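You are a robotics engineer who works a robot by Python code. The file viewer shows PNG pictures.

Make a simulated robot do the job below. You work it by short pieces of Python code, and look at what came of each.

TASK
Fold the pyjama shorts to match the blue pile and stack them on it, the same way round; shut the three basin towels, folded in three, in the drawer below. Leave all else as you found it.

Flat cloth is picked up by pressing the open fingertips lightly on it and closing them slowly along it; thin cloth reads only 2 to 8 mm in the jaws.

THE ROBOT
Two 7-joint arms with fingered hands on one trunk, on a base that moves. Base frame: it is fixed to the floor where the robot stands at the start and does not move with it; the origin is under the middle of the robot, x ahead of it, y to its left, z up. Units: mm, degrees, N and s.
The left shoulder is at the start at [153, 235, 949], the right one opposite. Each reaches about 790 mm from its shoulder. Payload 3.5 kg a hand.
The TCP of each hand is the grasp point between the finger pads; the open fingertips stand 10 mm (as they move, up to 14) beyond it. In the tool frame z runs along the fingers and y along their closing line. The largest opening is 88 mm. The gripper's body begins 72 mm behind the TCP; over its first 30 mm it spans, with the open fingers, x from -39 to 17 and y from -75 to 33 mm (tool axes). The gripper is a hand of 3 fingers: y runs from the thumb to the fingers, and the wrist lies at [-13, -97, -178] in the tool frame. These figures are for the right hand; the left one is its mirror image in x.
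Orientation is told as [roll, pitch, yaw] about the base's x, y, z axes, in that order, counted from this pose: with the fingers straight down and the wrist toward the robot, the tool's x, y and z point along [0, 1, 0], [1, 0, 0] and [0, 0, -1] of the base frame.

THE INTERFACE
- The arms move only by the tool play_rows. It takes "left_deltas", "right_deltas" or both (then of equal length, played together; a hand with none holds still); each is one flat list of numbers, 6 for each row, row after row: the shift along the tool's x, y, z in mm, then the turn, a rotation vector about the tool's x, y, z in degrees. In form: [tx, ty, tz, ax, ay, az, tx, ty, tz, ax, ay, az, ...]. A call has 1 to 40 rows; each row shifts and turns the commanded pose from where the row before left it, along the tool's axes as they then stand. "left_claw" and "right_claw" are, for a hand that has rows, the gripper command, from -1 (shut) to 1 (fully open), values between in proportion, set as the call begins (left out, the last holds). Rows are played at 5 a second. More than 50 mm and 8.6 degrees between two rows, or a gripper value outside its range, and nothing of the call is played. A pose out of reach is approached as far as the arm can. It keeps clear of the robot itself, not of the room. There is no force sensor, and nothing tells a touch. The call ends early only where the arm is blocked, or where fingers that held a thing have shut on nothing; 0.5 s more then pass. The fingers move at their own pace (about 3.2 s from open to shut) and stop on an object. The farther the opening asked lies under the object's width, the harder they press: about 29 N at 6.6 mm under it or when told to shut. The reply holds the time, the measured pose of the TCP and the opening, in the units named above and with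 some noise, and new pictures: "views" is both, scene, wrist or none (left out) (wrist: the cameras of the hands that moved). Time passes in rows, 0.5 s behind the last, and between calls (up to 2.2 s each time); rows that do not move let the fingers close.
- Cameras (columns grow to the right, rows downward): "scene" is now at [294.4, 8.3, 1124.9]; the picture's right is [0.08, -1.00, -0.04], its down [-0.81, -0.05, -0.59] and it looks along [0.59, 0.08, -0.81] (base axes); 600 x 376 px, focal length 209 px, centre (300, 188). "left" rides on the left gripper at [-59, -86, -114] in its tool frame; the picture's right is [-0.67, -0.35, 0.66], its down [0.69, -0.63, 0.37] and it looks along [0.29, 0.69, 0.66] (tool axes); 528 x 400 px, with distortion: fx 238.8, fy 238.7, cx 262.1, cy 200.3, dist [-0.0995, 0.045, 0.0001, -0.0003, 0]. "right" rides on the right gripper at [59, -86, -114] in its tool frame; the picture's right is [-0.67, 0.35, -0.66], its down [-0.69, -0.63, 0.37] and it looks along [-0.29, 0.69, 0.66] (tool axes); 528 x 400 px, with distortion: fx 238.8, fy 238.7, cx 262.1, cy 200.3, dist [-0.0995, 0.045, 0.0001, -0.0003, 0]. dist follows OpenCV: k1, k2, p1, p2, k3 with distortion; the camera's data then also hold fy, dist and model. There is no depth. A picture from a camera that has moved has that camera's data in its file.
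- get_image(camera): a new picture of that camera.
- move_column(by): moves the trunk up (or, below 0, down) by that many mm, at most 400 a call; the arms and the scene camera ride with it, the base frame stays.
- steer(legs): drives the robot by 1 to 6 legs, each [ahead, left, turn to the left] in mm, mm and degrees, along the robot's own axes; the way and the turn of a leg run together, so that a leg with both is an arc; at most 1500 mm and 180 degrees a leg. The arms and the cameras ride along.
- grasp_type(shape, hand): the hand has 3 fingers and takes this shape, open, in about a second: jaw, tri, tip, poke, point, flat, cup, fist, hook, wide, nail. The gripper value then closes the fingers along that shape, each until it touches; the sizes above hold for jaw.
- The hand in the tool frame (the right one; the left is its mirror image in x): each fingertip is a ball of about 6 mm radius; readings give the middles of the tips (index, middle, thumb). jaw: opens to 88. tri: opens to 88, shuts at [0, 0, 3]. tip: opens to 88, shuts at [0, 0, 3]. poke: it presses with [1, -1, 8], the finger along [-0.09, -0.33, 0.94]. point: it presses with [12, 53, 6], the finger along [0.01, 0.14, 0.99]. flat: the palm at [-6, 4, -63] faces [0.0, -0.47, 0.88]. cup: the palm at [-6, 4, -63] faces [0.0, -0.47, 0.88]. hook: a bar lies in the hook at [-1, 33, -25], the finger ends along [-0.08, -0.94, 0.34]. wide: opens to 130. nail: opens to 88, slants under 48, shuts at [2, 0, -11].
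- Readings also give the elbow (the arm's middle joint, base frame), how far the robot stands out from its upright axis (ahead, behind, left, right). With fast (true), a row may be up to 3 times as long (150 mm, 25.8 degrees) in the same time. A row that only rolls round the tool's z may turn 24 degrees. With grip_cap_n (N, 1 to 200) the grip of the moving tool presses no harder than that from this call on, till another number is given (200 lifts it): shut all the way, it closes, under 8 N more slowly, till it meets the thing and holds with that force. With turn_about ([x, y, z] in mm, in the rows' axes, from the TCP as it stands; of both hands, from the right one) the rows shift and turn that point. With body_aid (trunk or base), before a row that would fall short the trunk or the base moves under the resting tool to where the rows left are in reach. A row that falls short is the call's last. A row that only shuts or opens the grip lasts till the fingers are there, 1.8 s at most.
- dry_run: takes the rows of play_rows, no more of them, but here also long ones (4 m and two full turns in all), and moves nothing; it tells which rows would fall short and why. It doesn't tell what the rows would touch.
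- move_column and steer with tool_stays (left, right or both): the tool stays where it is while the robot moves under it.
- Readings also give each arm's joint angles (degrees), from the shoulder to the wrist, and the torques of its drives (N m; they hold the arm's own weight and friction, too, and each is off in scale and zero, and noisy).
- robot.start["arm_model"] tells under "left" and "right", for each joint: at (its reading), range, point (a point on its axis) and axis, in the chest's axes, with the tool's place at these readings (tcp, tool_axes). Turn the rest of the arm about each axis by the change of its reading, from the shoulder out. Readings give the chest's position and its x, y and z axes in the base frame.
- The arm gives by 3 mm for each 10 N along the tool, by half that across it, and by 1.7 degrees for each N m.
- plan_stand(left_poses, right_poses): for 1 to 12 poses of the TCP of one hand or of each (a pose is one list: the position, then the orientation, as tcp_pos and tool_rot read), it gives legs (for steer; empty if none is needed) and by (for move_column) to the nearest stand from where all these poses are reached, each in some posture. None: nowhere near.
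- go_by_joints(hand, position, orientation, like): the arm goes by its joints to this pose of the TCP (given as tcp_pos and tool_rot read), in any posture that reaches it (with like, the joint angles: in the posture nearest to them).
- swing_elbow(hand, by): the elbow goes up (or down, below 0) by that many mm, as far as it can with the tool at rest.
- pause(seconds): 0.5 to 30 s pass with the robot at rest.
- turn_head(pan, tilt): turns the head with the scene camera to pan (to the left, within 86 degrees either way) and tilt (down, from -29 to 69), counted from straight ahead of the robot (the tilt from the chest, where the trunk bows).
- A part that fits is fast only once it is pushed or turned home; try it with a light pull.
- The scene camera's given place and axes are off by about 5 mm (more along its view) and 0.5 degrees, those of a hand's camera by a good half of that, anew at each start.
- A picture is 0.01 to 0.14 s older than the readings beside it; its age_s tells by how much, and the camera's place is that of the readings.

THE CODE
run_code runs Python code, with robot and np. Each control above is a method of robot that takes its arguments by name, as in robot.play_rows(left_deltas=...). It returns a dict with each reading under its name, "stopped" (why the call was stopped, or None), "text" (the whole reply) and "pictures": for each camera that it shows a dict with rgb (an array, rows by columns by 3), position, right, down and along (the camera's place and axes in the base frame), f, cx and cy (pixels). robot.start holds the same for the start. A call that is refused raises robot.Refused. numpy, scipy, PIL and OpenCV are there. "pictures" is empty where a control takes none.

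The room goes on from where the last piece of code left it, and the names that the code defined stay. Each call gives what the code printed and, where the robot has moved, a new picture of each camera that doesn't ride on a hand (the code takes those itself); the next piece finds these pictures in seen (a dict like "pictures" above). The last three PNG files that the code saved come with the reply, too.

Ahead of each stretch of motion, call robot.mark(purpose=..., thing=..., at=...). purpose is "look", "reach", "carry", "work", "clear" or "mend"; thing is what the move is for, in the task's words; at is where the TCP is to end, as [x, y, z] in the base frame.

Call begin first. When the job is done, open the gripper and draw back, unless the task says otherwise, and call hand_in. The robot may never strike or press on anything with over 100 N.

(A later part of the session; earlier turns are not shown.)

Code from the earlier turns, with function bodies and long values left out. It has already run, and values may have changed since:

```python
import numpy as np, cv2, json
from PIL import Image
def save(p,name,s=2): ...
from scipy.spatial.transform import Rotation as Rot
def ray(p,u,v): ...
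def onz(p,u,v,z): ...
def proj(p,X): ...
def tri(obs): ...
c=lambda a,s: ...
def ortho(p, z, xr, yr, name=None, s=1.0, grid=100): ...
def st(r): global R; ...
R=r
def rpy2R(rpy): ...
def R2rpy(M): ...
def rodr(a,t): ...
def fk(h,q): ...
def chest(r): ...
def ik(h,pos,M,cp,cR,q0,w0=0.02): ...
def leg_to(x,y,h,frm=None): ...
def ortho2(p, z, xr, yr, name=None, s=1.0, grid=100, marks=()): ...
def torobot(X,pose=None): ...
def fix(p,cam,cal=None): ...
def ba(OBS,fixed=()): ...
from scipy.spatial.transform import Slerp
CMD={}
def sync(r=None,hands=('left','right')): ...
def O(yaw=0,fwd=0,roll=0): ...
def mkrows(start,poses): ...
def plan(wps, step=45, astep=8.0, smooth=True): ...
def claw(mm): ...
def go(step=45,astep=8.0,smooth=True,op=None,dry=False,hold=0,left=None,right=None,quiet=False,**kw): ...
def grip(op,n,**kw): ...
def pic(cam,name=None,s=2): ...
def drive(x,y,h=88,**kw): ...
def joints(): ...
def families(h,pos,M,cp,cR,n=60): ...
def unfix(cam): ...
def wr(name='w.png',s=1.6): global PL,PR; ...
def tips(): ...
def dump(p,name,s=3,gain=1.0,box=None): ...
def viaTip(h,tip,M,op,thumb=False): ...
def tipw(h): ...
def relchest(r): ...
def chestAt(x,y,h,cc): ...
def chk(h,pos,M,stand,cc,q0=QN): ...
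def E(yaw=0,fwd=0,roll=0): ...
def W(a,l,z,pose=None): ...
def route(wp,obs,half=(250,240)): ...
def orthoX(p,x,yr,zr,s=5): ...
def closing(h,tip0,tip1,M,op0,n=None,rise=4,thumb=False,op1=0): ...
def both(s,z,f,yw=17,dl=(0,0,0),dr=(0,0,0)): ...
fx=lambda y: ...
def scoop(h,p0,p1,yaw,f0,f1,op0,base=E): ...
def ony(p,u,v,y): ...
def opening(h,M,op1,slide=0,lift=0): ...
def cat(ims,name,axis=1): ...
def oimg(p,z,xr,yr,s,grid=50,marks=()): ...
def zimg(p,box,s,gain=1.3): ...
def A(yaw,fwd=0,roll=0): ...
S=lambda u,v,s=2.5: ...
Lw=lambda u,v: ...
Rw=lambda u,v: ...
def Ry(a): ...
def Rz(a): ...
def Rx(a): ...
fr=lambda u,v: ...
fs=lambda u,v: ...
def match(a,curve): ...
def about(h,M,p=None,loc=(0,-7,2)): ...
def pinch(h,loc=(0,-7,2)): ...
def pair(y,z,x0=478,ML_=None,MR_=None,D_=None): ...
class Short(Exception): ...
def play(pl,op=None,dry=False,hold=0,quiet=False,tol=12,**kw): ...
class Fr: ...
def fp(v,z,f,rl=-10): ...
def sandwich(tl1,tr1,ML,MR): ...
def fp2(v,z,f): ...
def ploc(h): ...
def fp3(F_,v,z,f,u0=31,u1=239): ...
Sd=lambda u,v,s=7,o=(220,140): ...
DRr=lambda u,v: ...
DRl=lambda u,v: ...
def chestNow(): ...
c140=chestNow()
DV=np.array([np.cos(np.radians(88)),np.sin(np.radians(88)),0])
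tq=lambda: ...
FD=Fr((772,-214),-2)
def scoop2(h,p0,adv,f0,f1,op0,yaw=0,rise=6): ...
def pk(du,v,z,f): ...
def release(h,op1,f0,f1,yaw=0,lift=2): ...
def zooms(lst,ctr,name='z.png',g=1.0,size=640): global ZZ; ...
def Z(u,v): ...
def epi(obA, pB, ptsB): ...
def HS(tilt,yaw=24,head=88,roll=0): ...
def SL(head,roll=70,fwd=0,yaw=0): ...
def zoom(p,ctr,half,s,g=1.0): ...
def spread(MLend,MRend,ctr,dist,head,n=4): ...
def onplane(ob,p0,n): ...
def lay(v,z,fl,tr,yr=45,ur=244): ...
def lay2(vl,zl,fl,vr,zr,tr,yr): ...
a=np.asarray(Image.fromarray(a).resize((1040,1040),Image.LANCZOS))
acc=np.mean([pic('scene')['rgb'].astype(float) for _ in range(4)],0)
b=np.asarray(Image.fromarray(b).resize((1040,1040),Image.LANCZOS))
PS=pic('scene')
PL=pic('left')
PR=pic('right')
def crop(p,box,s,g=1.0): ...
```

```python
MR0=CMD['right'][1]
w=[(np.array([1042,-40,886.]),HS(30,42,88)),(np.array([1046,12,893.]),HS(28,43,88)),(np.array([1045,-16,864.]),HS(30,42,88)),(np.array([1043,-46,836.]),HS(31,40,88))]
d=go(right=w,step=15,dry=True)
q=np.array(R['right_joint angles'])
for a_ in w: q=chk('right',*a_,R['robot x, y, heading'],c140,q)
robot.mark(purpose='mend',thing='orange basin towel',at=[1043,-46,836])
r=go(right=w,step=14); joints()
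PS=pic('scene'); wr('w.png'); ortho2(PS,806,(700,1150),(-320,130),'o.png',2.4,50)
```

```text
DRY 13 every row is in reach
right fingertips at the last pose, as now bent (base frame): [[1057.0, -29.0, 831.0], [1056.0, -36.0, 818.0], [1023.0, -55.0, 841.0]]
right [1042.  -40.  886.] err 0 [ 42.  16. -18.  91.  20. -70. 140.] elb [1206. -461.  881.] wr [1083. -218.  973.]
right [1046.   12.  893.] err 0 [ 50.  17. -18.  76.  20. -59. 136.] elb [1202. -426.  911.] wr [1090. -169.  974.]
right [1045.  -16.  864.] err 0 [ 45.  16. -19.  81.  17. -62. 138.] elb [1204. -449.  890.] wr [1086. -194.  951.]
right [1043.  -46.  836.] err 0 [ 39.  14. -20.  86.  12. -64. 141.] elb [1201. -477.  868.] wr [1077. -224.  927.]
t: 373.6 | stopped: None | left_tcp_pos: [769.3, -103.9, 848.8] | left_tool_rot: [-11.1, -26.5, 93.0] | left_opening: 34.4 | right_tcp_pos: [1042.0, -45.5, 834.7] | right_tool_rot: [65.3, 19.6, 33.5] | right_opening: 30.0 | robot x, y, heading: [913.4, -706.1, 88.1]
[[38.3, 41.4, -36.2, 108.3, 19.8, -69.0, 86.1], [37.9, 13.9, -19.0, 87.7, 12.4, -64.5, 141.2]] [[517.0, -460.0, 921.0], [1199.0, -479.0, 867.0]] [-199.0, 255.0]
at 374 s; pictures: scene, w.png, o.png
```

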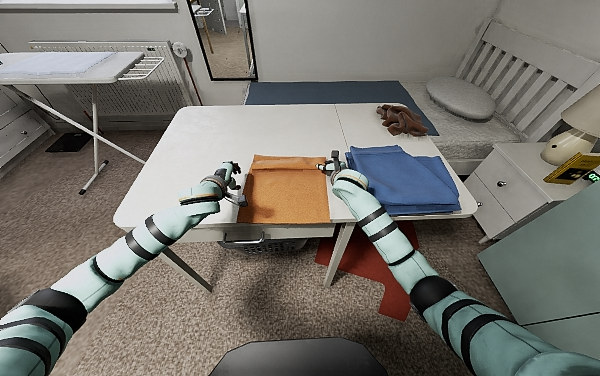

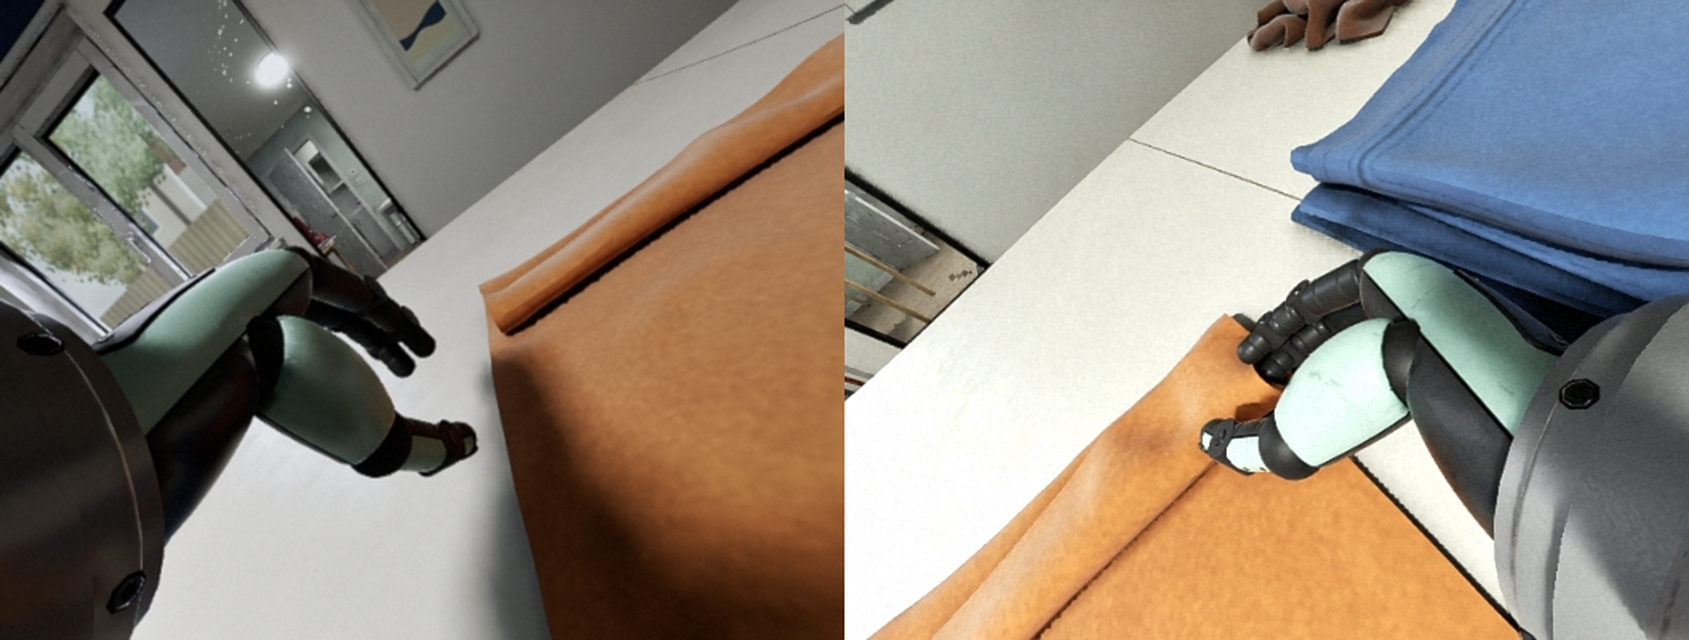

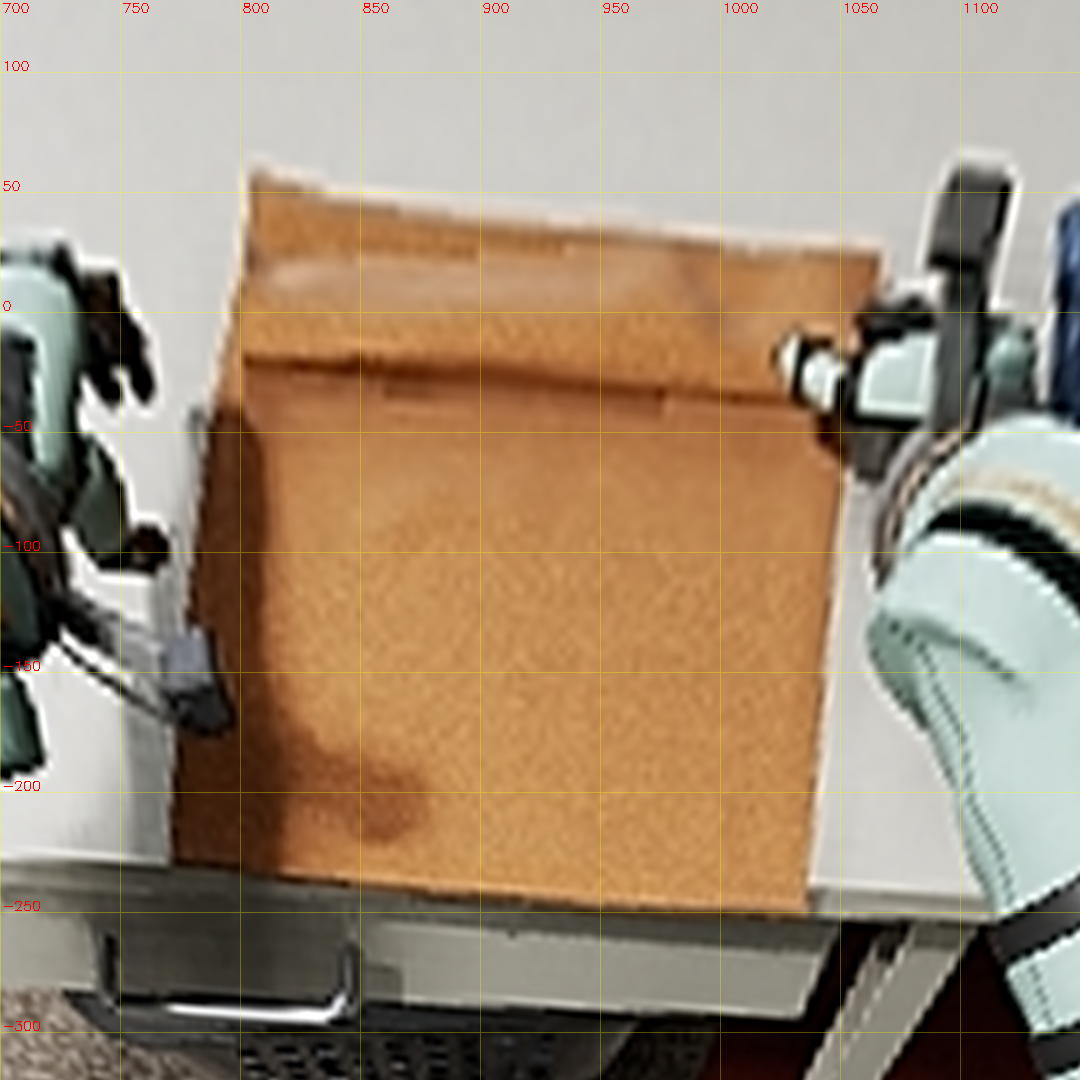

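```python
p0,M=CMD['right']
r=play({'right':[(p0+[0,-k*1.0,k*1.3],M) for k in range(1,7)]},op={'right':54},hold=1); tips()
PS=pic('scene'); wr('w.png'); ortho2(PS,806,(700,1150),(-320,130),'o.png',2.4,50)
```

```text
t: 375.3 | stopped: None | left_tcp_pos: [769.3, -104.0, 848.9] | left_tool_rot: [-11.1, -26.5, 93.0] | left_opening: 34.4 | right_tcp_pos: [1041.9, -51.7, 842.2] | right_tool_rot: [65.2, 19.6, 33.5] | right_opening: 52.4 | robot x, y, heading: [913.4, -706.1, 88.1]
tips [[-5.0, 23.7, 2.0], [9.2, 23.4, 3.8], [0.1, -23.6, 3.1]] [[5.0, 33.5, 3.9], [-9.4, 32.3, 3.1], [-0.1, -34.2, 2.0]]
at 375 s; pictures: scene, w.png, o.png
```

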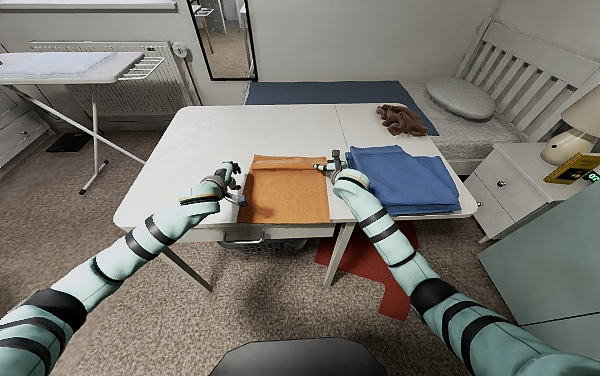

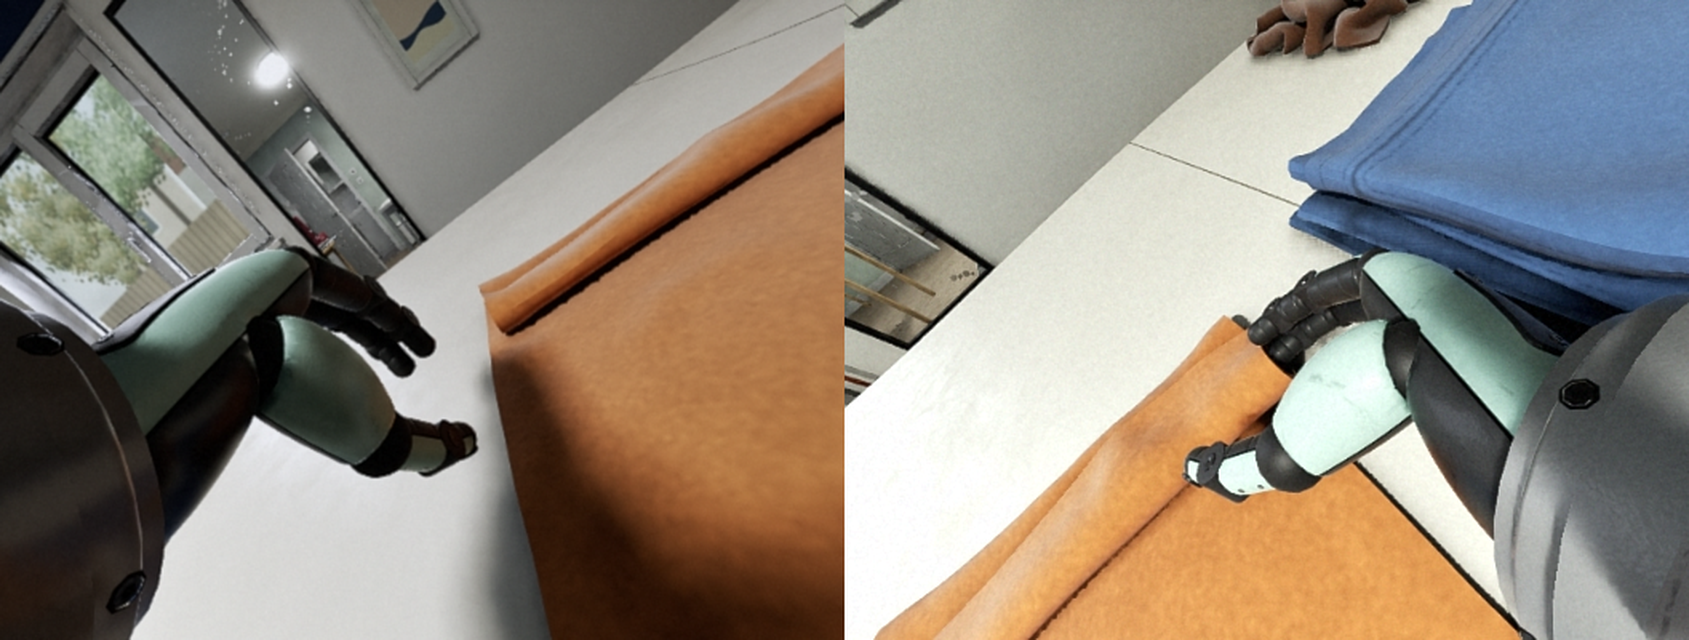

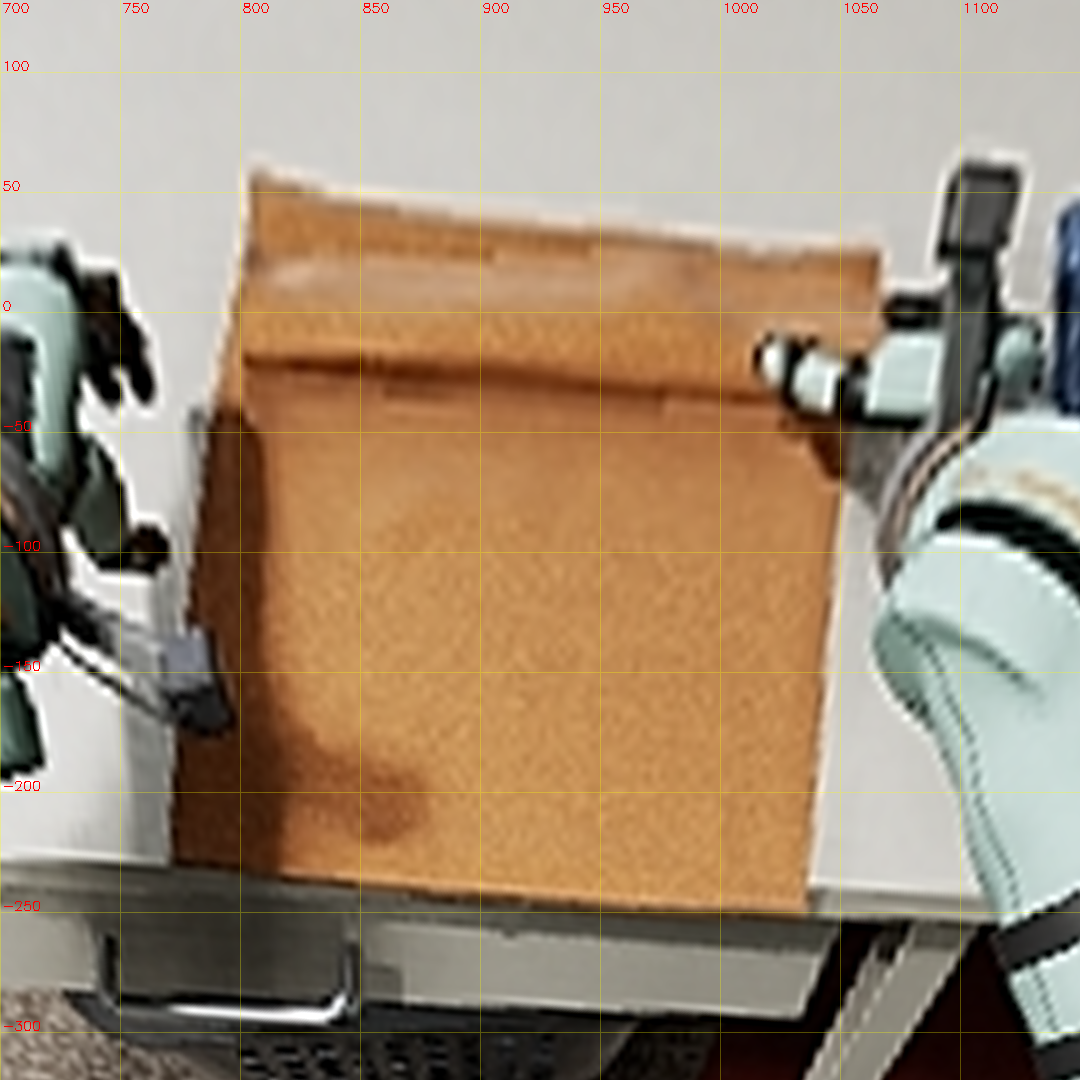

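```python
robot.mark(purpose='mend',thing='orange basin towel',at=[850,-15,820])
p0,M=CMD['right']
wl=[(np.array([785,-85,868.]),SL(88,8,22)),(np.array([848,-22,868.]),O(-4,0))]
wr_=[(p0+[-3,0,24],Slerp([0,1],Rot.from_matrix([M,O(-4,0)]))(0.12).as_matrix()),(np.array([1018,-36,868.]),O(-4,0))]
d=go(left=wl,right=wr_,step=22,dry=True)
if 'every row' in d['text']:
    r=go(left=wl,right=wr_,step=22,op={'left':60,'right':60}); joints()
    PS=pic('scene'); wr('w.png'); ortho2(PS,806,(700,1150),(-320,130),'o.png',2.4,50)
```

```text
DRY 12 every row is in reach
left fingertips at the last pose, as now bent (base frame): [[855.0, 1.0, 863.0], [841.0, 3.0, 863.0], [845.0, -45.0, 863.0]]
right fingertips at the last pose, as now bent (base frame): [[1015.0, -1.0, 864.0], [1029.0, -3.0, 864.0], [1013.0, -68.0, 865.0]]
t: 378.7 | stopped: None | left_tcp_pos: [847.4, -20.5, 865.8] | left_tool_rot: [0.0, 0.3, 84.1] | left_opening: 59.8 | right_tcp_pos: [1017.1, -34.6, 866.5] | right_tool_rot: [0.1, 0.1, 83.9] | right_opening: 57.3 | robot x, y, heading: [913.4, -706.1, 88.1]
[[71.2, 24.4, -40.1, 65.0, 57.1, -85.3, 63.6], [70.4, 22.3, -39.2, 67.3, 53.5, -92.7, 75.9]] [[647.0, -342.0, 1008.0], [1192.0, -362.0, 1001.0]] [-199.0, 255.0]
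at 379 s; pictures: scene, w.png, o.png
```

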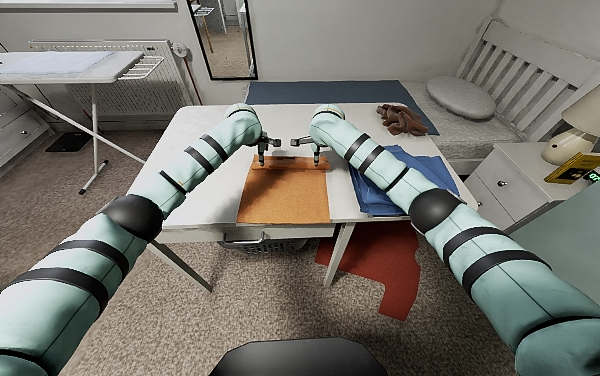

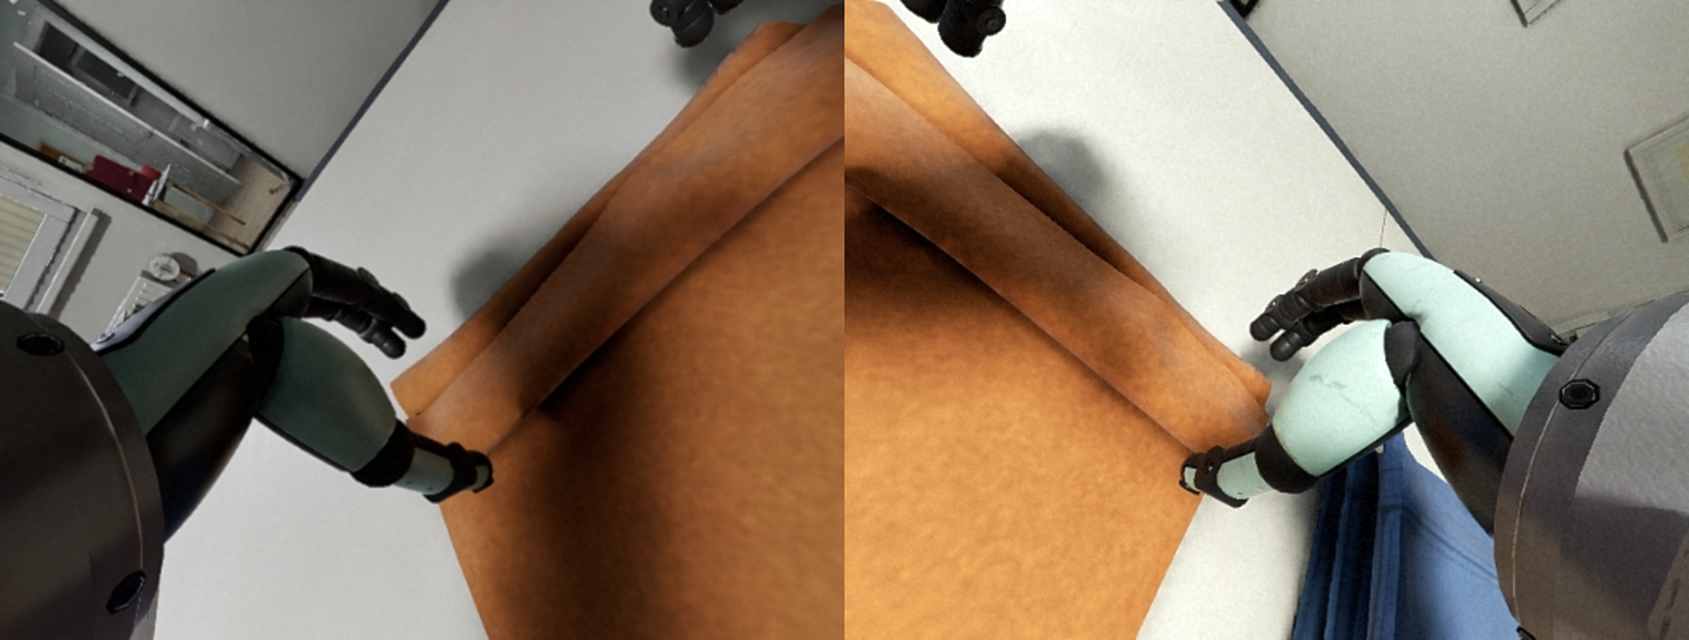

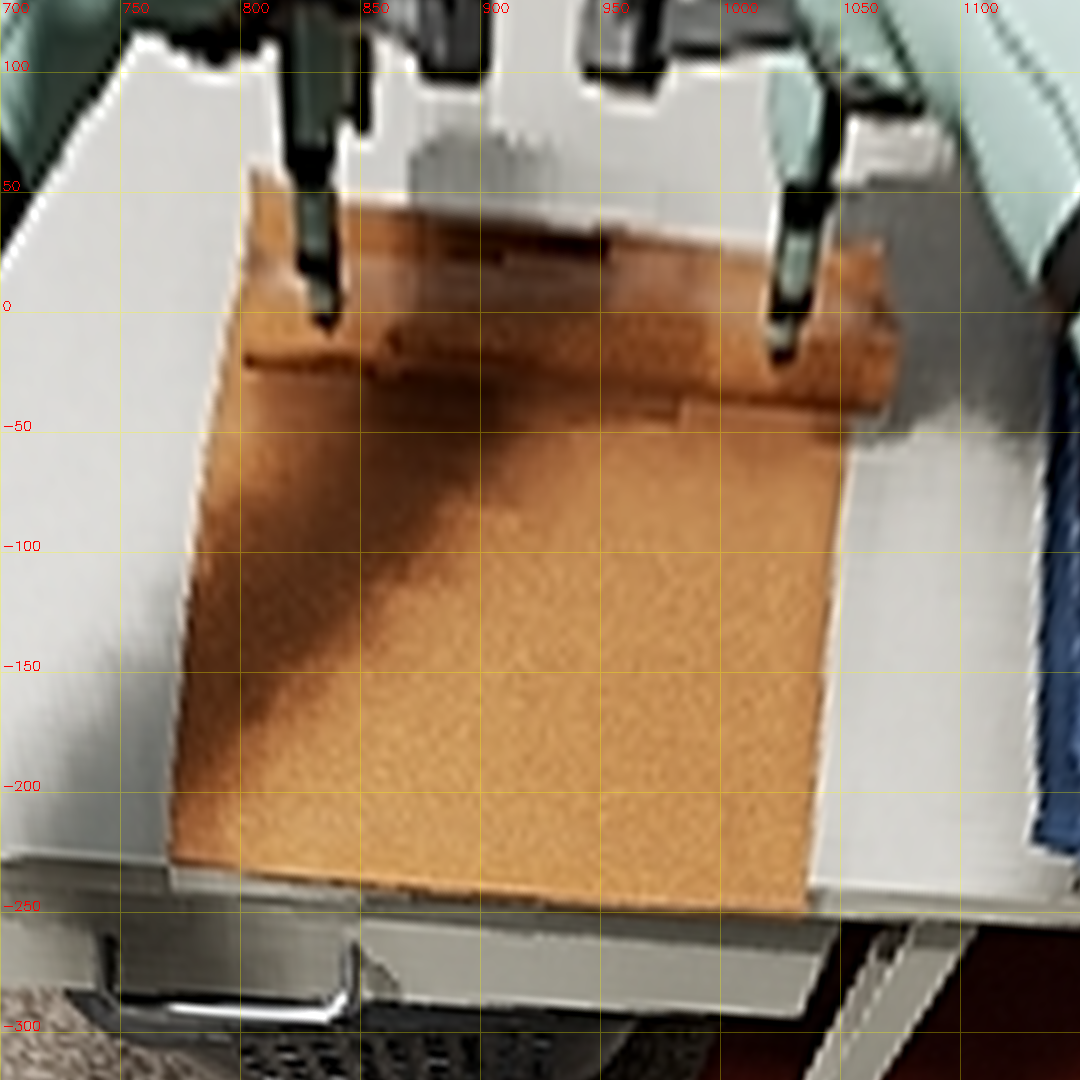

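```python
def ortho_px(x,y,z=806): return (PS,)+tuple(proj(PS,np.array([x,y,z],float)))
for z in (808,816,824,832):
    print(z,'tab edge L',[onz(*Lw(u,v),z).round()[:2] for u,v in [(470,368),(530,303),(600,215)]],'R',[onz(*Rw(u,v),z).round()[:2] for u,v in [(1000,180),(1100,256),(1165,303),(1235,370)]],'S',[onz(*ortho_px(x,y),z).round()[:2] for x,y in [(890,21),(930,24)]])
    print('   far fold L',[onz(*Lw(u,v),z).round()[:2] for u,v in [(392,383),(520,275)]],'R',[onz(*Rw(u,v),z).round()[:2] for u,v in [(1100,225),(1270,380)]],'S',[onz(*ortho_px(x,y),z).round()[:2] for x,y in [(805,58),(890,41),(1066,27)]])
    print('   tab fold L',[onz(*Lw(u,v),z).round()[:2] for u,v in [(540,405),(700,255)]],'R',[onz(*Rw(u,v),z).round()[:2] for u,v in [(1000,298),(1150,418)]],'S',[onz(*ortho_px(x,y),z).round()[:2] for x,y in [(830,-20),(1000,-35)]])
```

```text
808 tab edge L [array([850.,  16.]), array([900.,  15.]), array([959.,  19.])] R [array([883.,  14.]), array([940.,  16.]), array([982.,  19.]), array([1039.,   13.])] S [array([890.,  19.]), array([930.,  22.])]
   far fold L [array([801.,  55.]), array([908.,  34.])] R [array([929.,  33.]), array([1065.,   24.])] S [array([805.,  56.]), array([890.,  39.]), array([1065.,   25.])]
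   tab fold L [array([866., -30.]), array([963., -35.])] R [array([922., -34.]), array([1006.,  -41.])] S [array([830., -22.]), array([1000.,  -37.])]
816 tab edge L [array([852.,  10.]), array([900.,   9.]), array([956.,  13.])] R [array([886.,   8.]), array([941.,  10.]), array([981.,  13.]), array([1035.,    7.])] S [array([891.,  10.]), array([930.,  13.])]
   far fold L [array([805.,  47.]), array([908.,  27.])] R [array([930.,  26.]), array([1060.,   17.])] S [array([807.,  46.]), array([891.,  30.]), array([1063.,   16.])]
   tab fold L [array([868., -34.]), array([960., -39.])] R [array([923., -38.]), array([1004.,  -44.])] S [array([832., -30.]), array([999., -45.])]
824 tab edge L [array([855.,   4.]), array([900.,   3.]), array([953.,   7.])] R [array([890.,   3.]), array([941.,   5.]), array([979.,   7.]), array([1031.,    1.])] S [array([891.,   1.]), array([930.,   4.])]
   far fold L [array([810.,  39.]), array([907.,  20.])] R [array([931.,  19.]), array([1055.,   11.])] S [array([809.,  37.]), array([891.,  21.]), array([1061.,    7.])]
   tab fold L [array([869., -38.]), array([957., -42.])] R [array([925., -41.]), array([1001.,  -48.])] S [array([833., -38.]), array([997., -53.])]
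832 tab edge L [array([857.,  -2.]), array([900.,  -3.]), array([951.,   1.])] R [array([893.,  -3.]), array([942.,  -1.]), array([978.,   1.]), array([1027.,   -5.])] S [array([892.,  -8.]), array([930.,  -5.])]
   far fold L [array([814.,  32.]), array([907.,  13.])] R [array([932.,  13.]), array([1049.,    5.])] S [array([811.,  28.]), array([892.,  11.]), array([1059.,   -2.])]
   tab fold L [array([871., -42.]), array([954., -46.])] R [array([926., -45.]), array([999., -51.])] S [array([835., -46.]), array([996., -61.])]
at 379 s; pictures: none, as the robot has not moved
```

```python
Mb=O(-4,-2); db=-Mb[:,1]*[1,1,0]; db/=np.linalg.norm(db)
t0={'left':np.array([852,25,819.]),'right':np.array([1020,19,819.])}
w={h:[viaTip(h,t0[h]+[0,3,14],Mb,60),viaTip(h,t0[h],Mb,60),viaTip(h,t0[h]+db*15+[0,0,-1],Mb,60),viaTip(h,t0[h]+db*50+[0,0,-1],Mb,60),viaTip(h,t0[h]+db*85+[0,0,1],Mb,60)] for h in t0}
r=go(left=w['left'],right=w['right'],step=[16,7,7,10,12]); print(tipw('left'),tipw('right'))
PS=pic('scene'); wr('w.png'); ortho2(PS,806,(700,1150),(-320,130),'o.png',2.4,50)
```

```text
t: 382.1 | stopped: None | left_tcp_pos: [839.8, -94.6, 822.6] | left_tool_rot: [-0.1, 2.0, 84.1] | left_opening: 60.1 | right_tcp_pos: [1005.0, -100.2, 823.1] | right_tool_rot: [-0.1, 2.1, 83.8] | right_opening: 57.4 | robot x, y, heading: [913.4, -706.1, 88.1]
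[[ 848.7  -59.6  819. ]
 [ 834.7  -57.8  817.9]
 [ 836.1 -129.8  820.7]] [[1003.9  -63.2  818.3]
 [1018.8  -65.1  819. ]
 [1000.9 -135.9  822. ]]
at 382 s; pictures: scene, w.png, o.png
```

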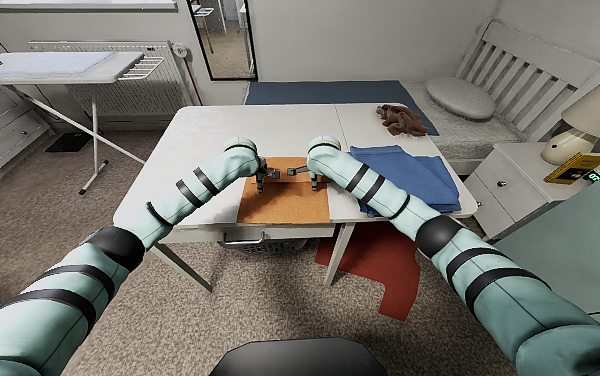

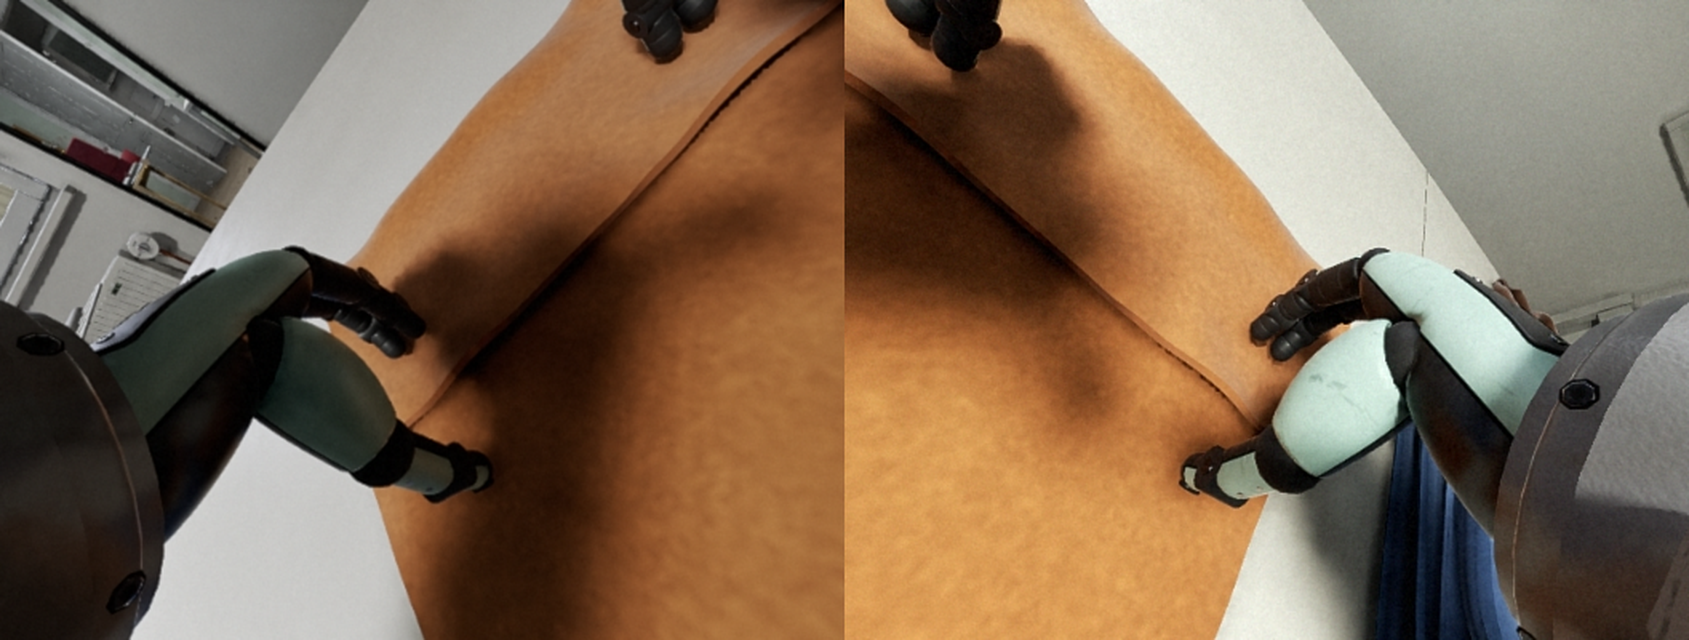

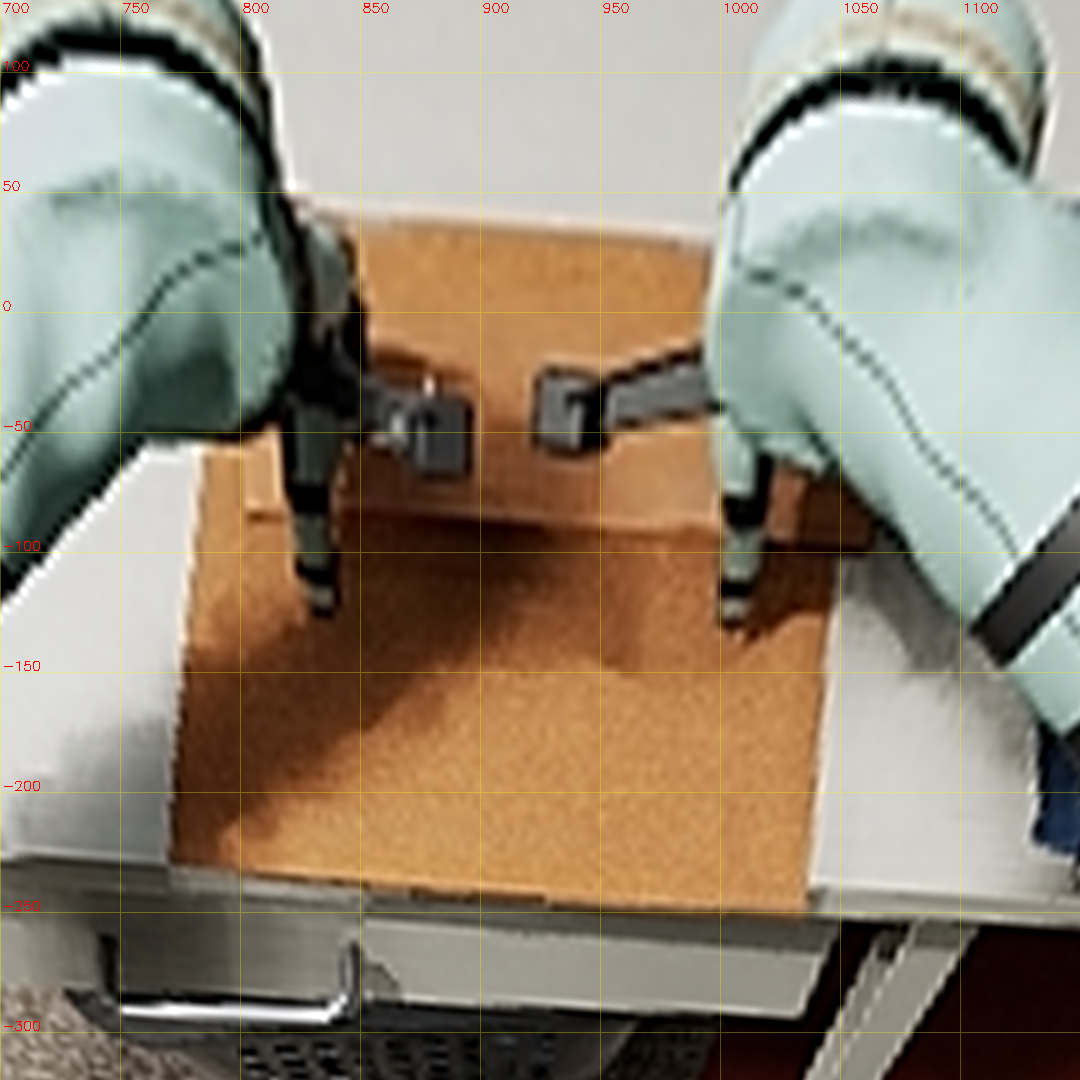

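```python
Ms=O(-3,8)
t0={h:tipw(h)[2]*[1,1,0]+[0,-6,806.3] for h in ('left','right')}; sl={'left':27,'right':17}
opn={'left':60,'right':57.4}
w={h:[viaTip(h,t0[h]+[0,2,5],Ms,opn[h],True),viaTip(h,t0[h],Ms,opn[h],True),viaTip(h,t0[h]-DV*sl[h],Ms,opn[h],True)] for h in t0}
robot.mark(purpose='work',thing='orange basin towel',at=[float(x) for x in w['left'][-1][0]])
r=go(left=w['left'],right=w['right'],step=[8,4,7],astep=5,smooth=False); print(tipw('left'),tipw('right'))
PS=pic('scene'); wr('w.png'); ortho2(PS,802,(700,1150),(-320,130),'o.png',2.4,50)
```

```text
t: 384.3 | stopped: None | left_tcp_pos: [837.4, -125.4, 816.3] | left_tool_rot: [-0.1, -7.7, 85.0] | left_opening: 61.7 | right_tcp_pos: [1002.4, -123.3, 815.8] | right_tool_rot: [0.0, -7.4, 84.9] | right_opening: 60.5 | robot x, y, heading: [913.4, -706.1, 88.1]
[[ 845.8  -90.2  818.7]
 [ 831.7  -88.4  817.8]
 [ 834.2 -162.7  807.6]] [[1000.6  -86.1  817.2]
 [1015.5  -87.8  817.7]
 [ 998.1 -161.4  808.9]]
at 385 s; pictures: scene, w.png, o.png
```

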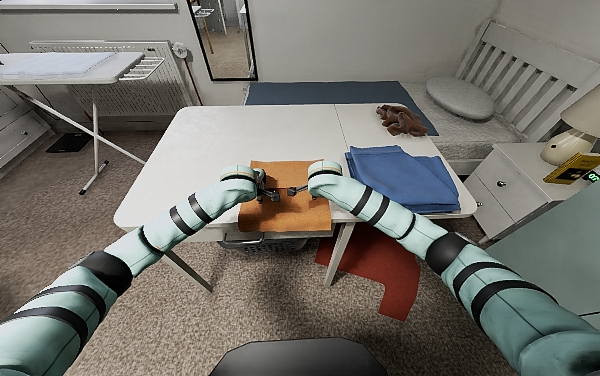

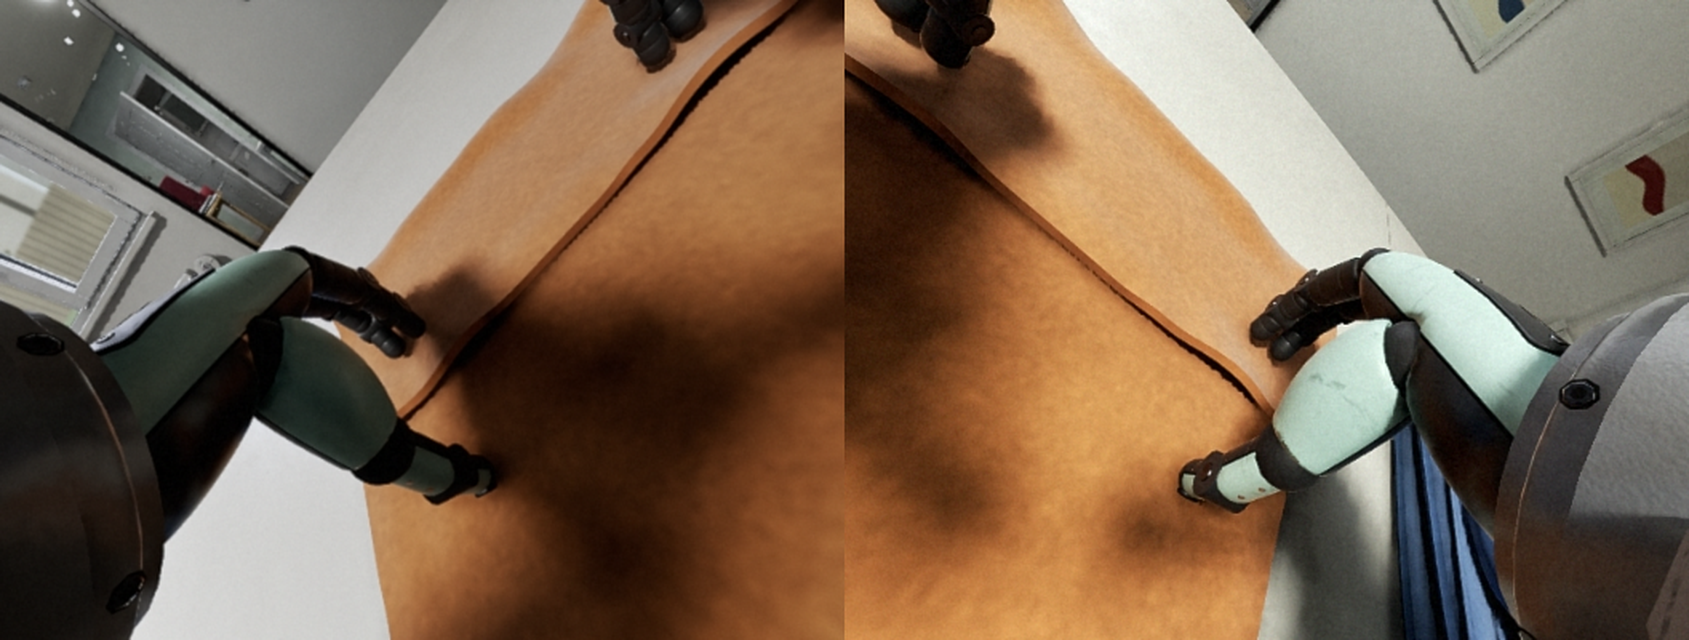

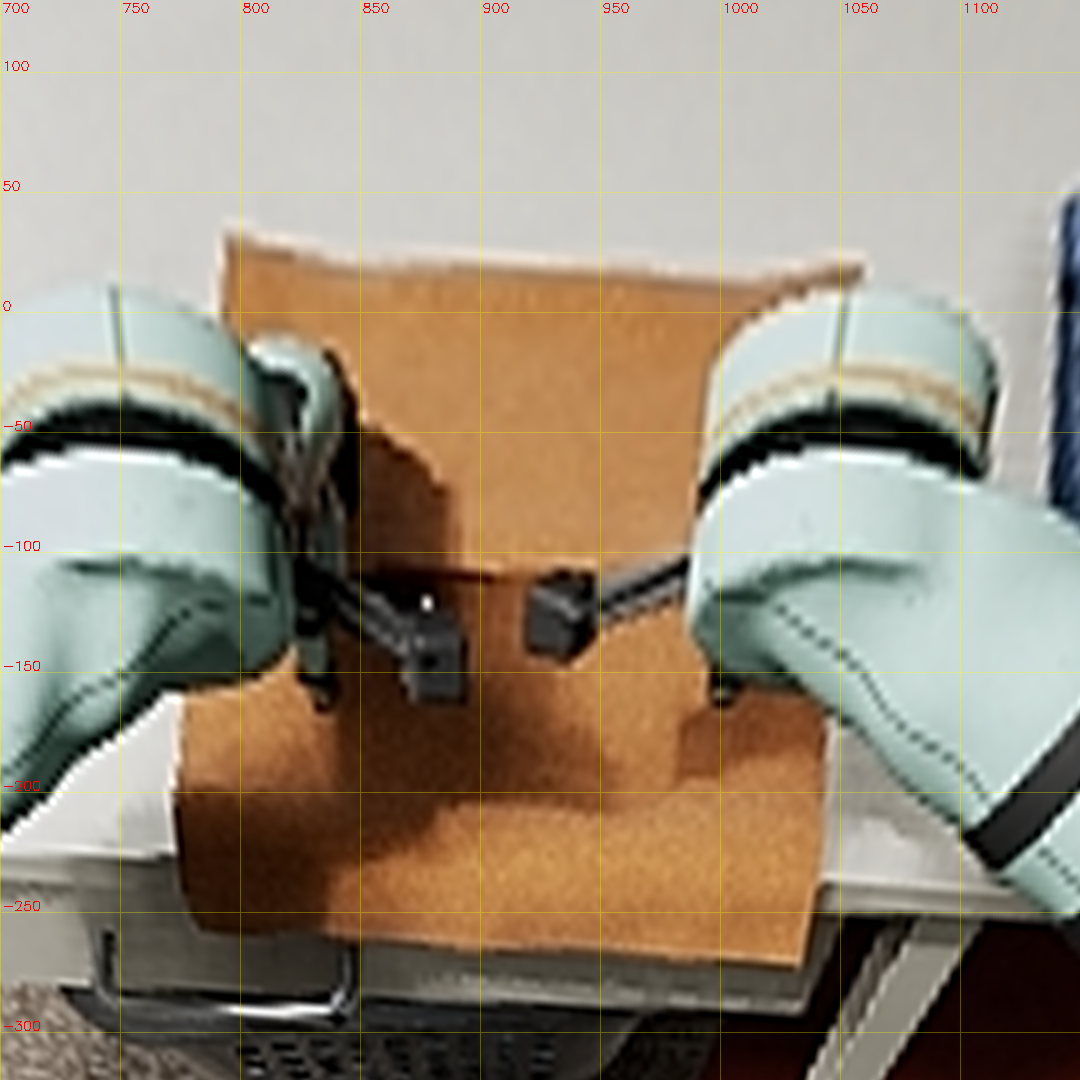

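```python
robot.mark(purpose='reach',thing='orange basin towel, near corners',at=[float(x) for x in FD(28,-30,795)])
wl=[(CMD['left'][0]+[-4,-12,22],O(-2,12)),(FD(34,-30,850),O(0,35)),(FD(28,-72,800),O(0,55))]
wr_=[(CMD['right'][0]+[3,-12,22],O(-2,12)),(FD(243,-30,850),O(0,35)),(FD(246,-72,800),O(0,55))]
d=go(left=wl,right=wr_,step=[18,35,30],dry=True)
if 'every row' in d['text']:
    r=go(left=wl,right=wr_,step=[18,35,30],op={'left':52,'right':52}); joints()
    PS=pic('scene'); wr('w.png'); ortho2(PS,804,(700,1150),(-320,130),'o.png',2.4,50)
```

```text
DRY 8 every row is in reach
left fingertips at the last pose, as now bent (base frame): [[803.0, -263.0, 827.0], [789.0, -263.0, 827.0], [796.0, -306.0, 766.0]]
right fingertips at the last pose, as now bent (base frame): [[1010.0, -270.0, 827.0], [1025.0, -271.0, 827.0], [1013.0, -313.0, 766.0]]
t: 387.1 | stopped: None | left_tcp_pos: [796.8, -286.2, 799.0] | left_tool_rot: [0.2, -55.0, 88.0] | left_opening: 51.0 | right_tcp_pos: [1014.2, -293.7, 799.4] | right_tool_rot: [-0.1, -54.9, 88.2] | right_opening: 51.4 | robot x, y, heading: [913.4, -706.1, 88.1]
[[20.5, 41.5, -68.7, 120.5, -43.0, -91.6, 123.4], [28.0, 35.7, -76.1, 117.5, -36.0, -101.6, 125.6]] [[504.0, -557.0, 877.0], [1299.0, -547.0, 870.0]] [-199.0, 255.0]
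at 387 s; pictures: scene, w.png, o.png
```

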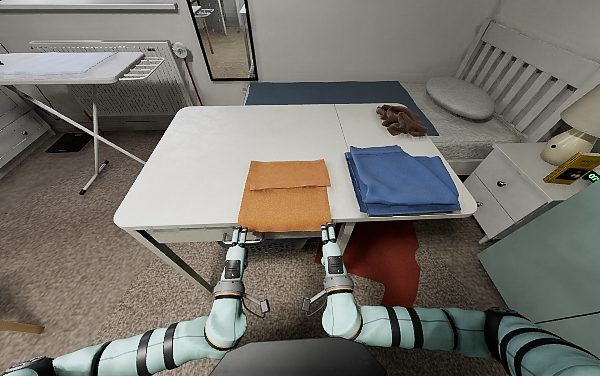

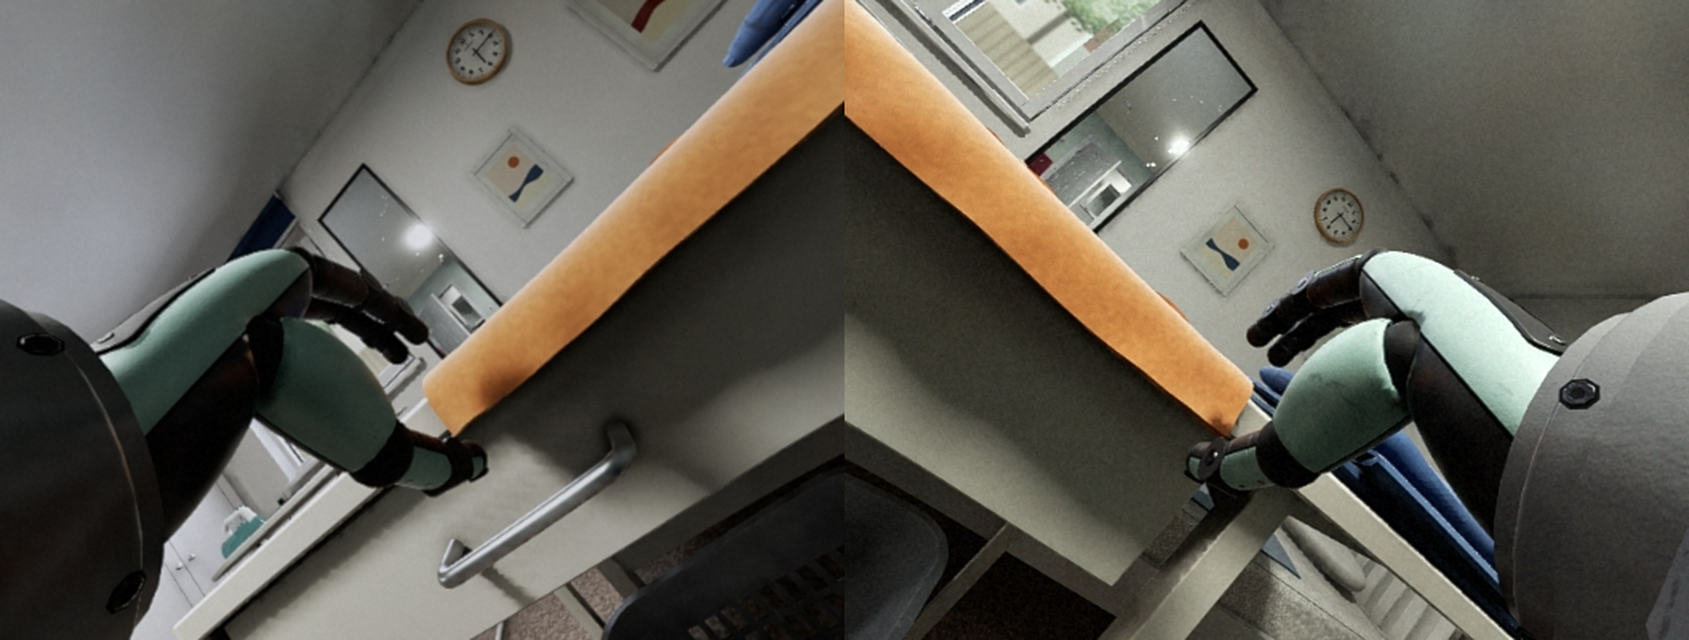

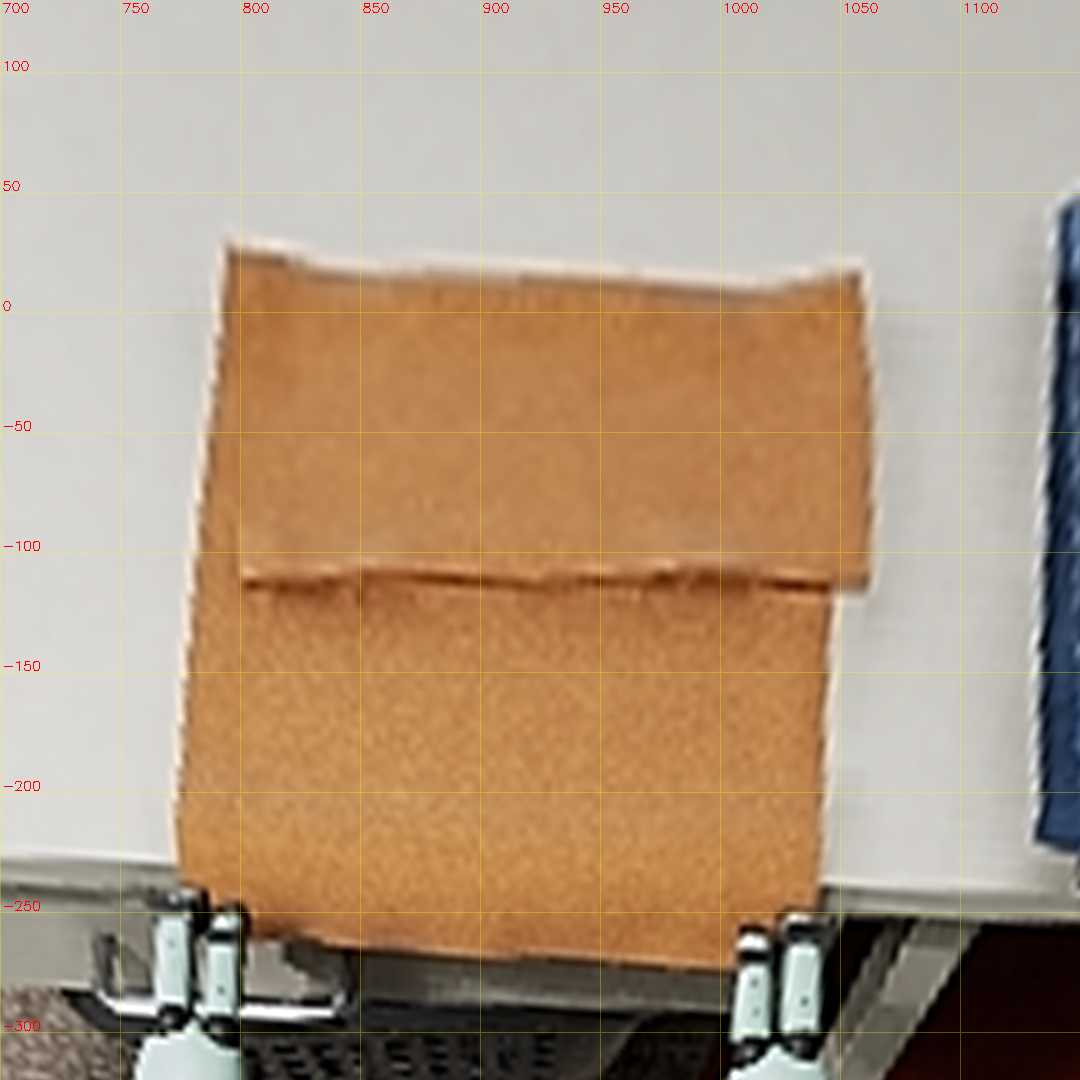

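```python
op_=lambda x,y,z=804:(PS,)+tuple(proj(PS,np.array([x,y,z],float)))
eS=[op_(783,-258),op_(800,-260),op_(850,-265),op_(920,-269),op_(1000,-273),op_(1034,-273)]
for u,v in [(455,433),(500,403),(540,365),(620,295),(720,212)]: X,e=epi(Lw(u,v),PS,eS); print('L',FD.inv(X).round(),e)
for u,v in [(1230,437),(1195,420),(1150,380),(1050,290),(950,205)]: X,e=epi(Rw(u,v),PS,eS); print('R',FD.inv(X).round(),e)
print('far fold',[FD.inv(onz(*op_(x,y),812)).round()[:2] for x,y in [(795,28),(850,18),(920,15),(1020,8),(1059,17)]],'inner edge',[FD.inv(onz(*op_(x,y),808)).round()[:2] for x,y in [(801,-113),(920,-112),(1062,-116)]])
print('sides',[FD.inv(np.array([x,y,804.])).round()[:2] for x,y in [(774,-220),(781,-113),(1042,-235),(1047,-118)]])
```

```text
L [  4. -28. 776.] 0.6
L [ 33. -28. 772.] 0.1
L [ 60. -31. 774.] 0.0
L [108. -33. 774.] 0.4
L [158. -33. 772.] 0.0
R [269. -36. 778.] 0.2
R [250. -34. 773.] 0.2
R [222. -34. 774.] 0.6
R [163. -34. 774.] 0.4
R [113. -32. 772.] 0.1
far fold [array([ 17., 234.]), array([ 71., 226.]), array([140., 225.]), array([239., 222.]), array([277., 232.])] inner edge [array([26., 99.]), array([144., 104.]), array([286., 105.])]
sides [array([ 2., -6.]), array([  6., 101.]), array([271., -12.]), array([272., 106.])]
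at 387 s; pictures: none, as the robot has not moved
```

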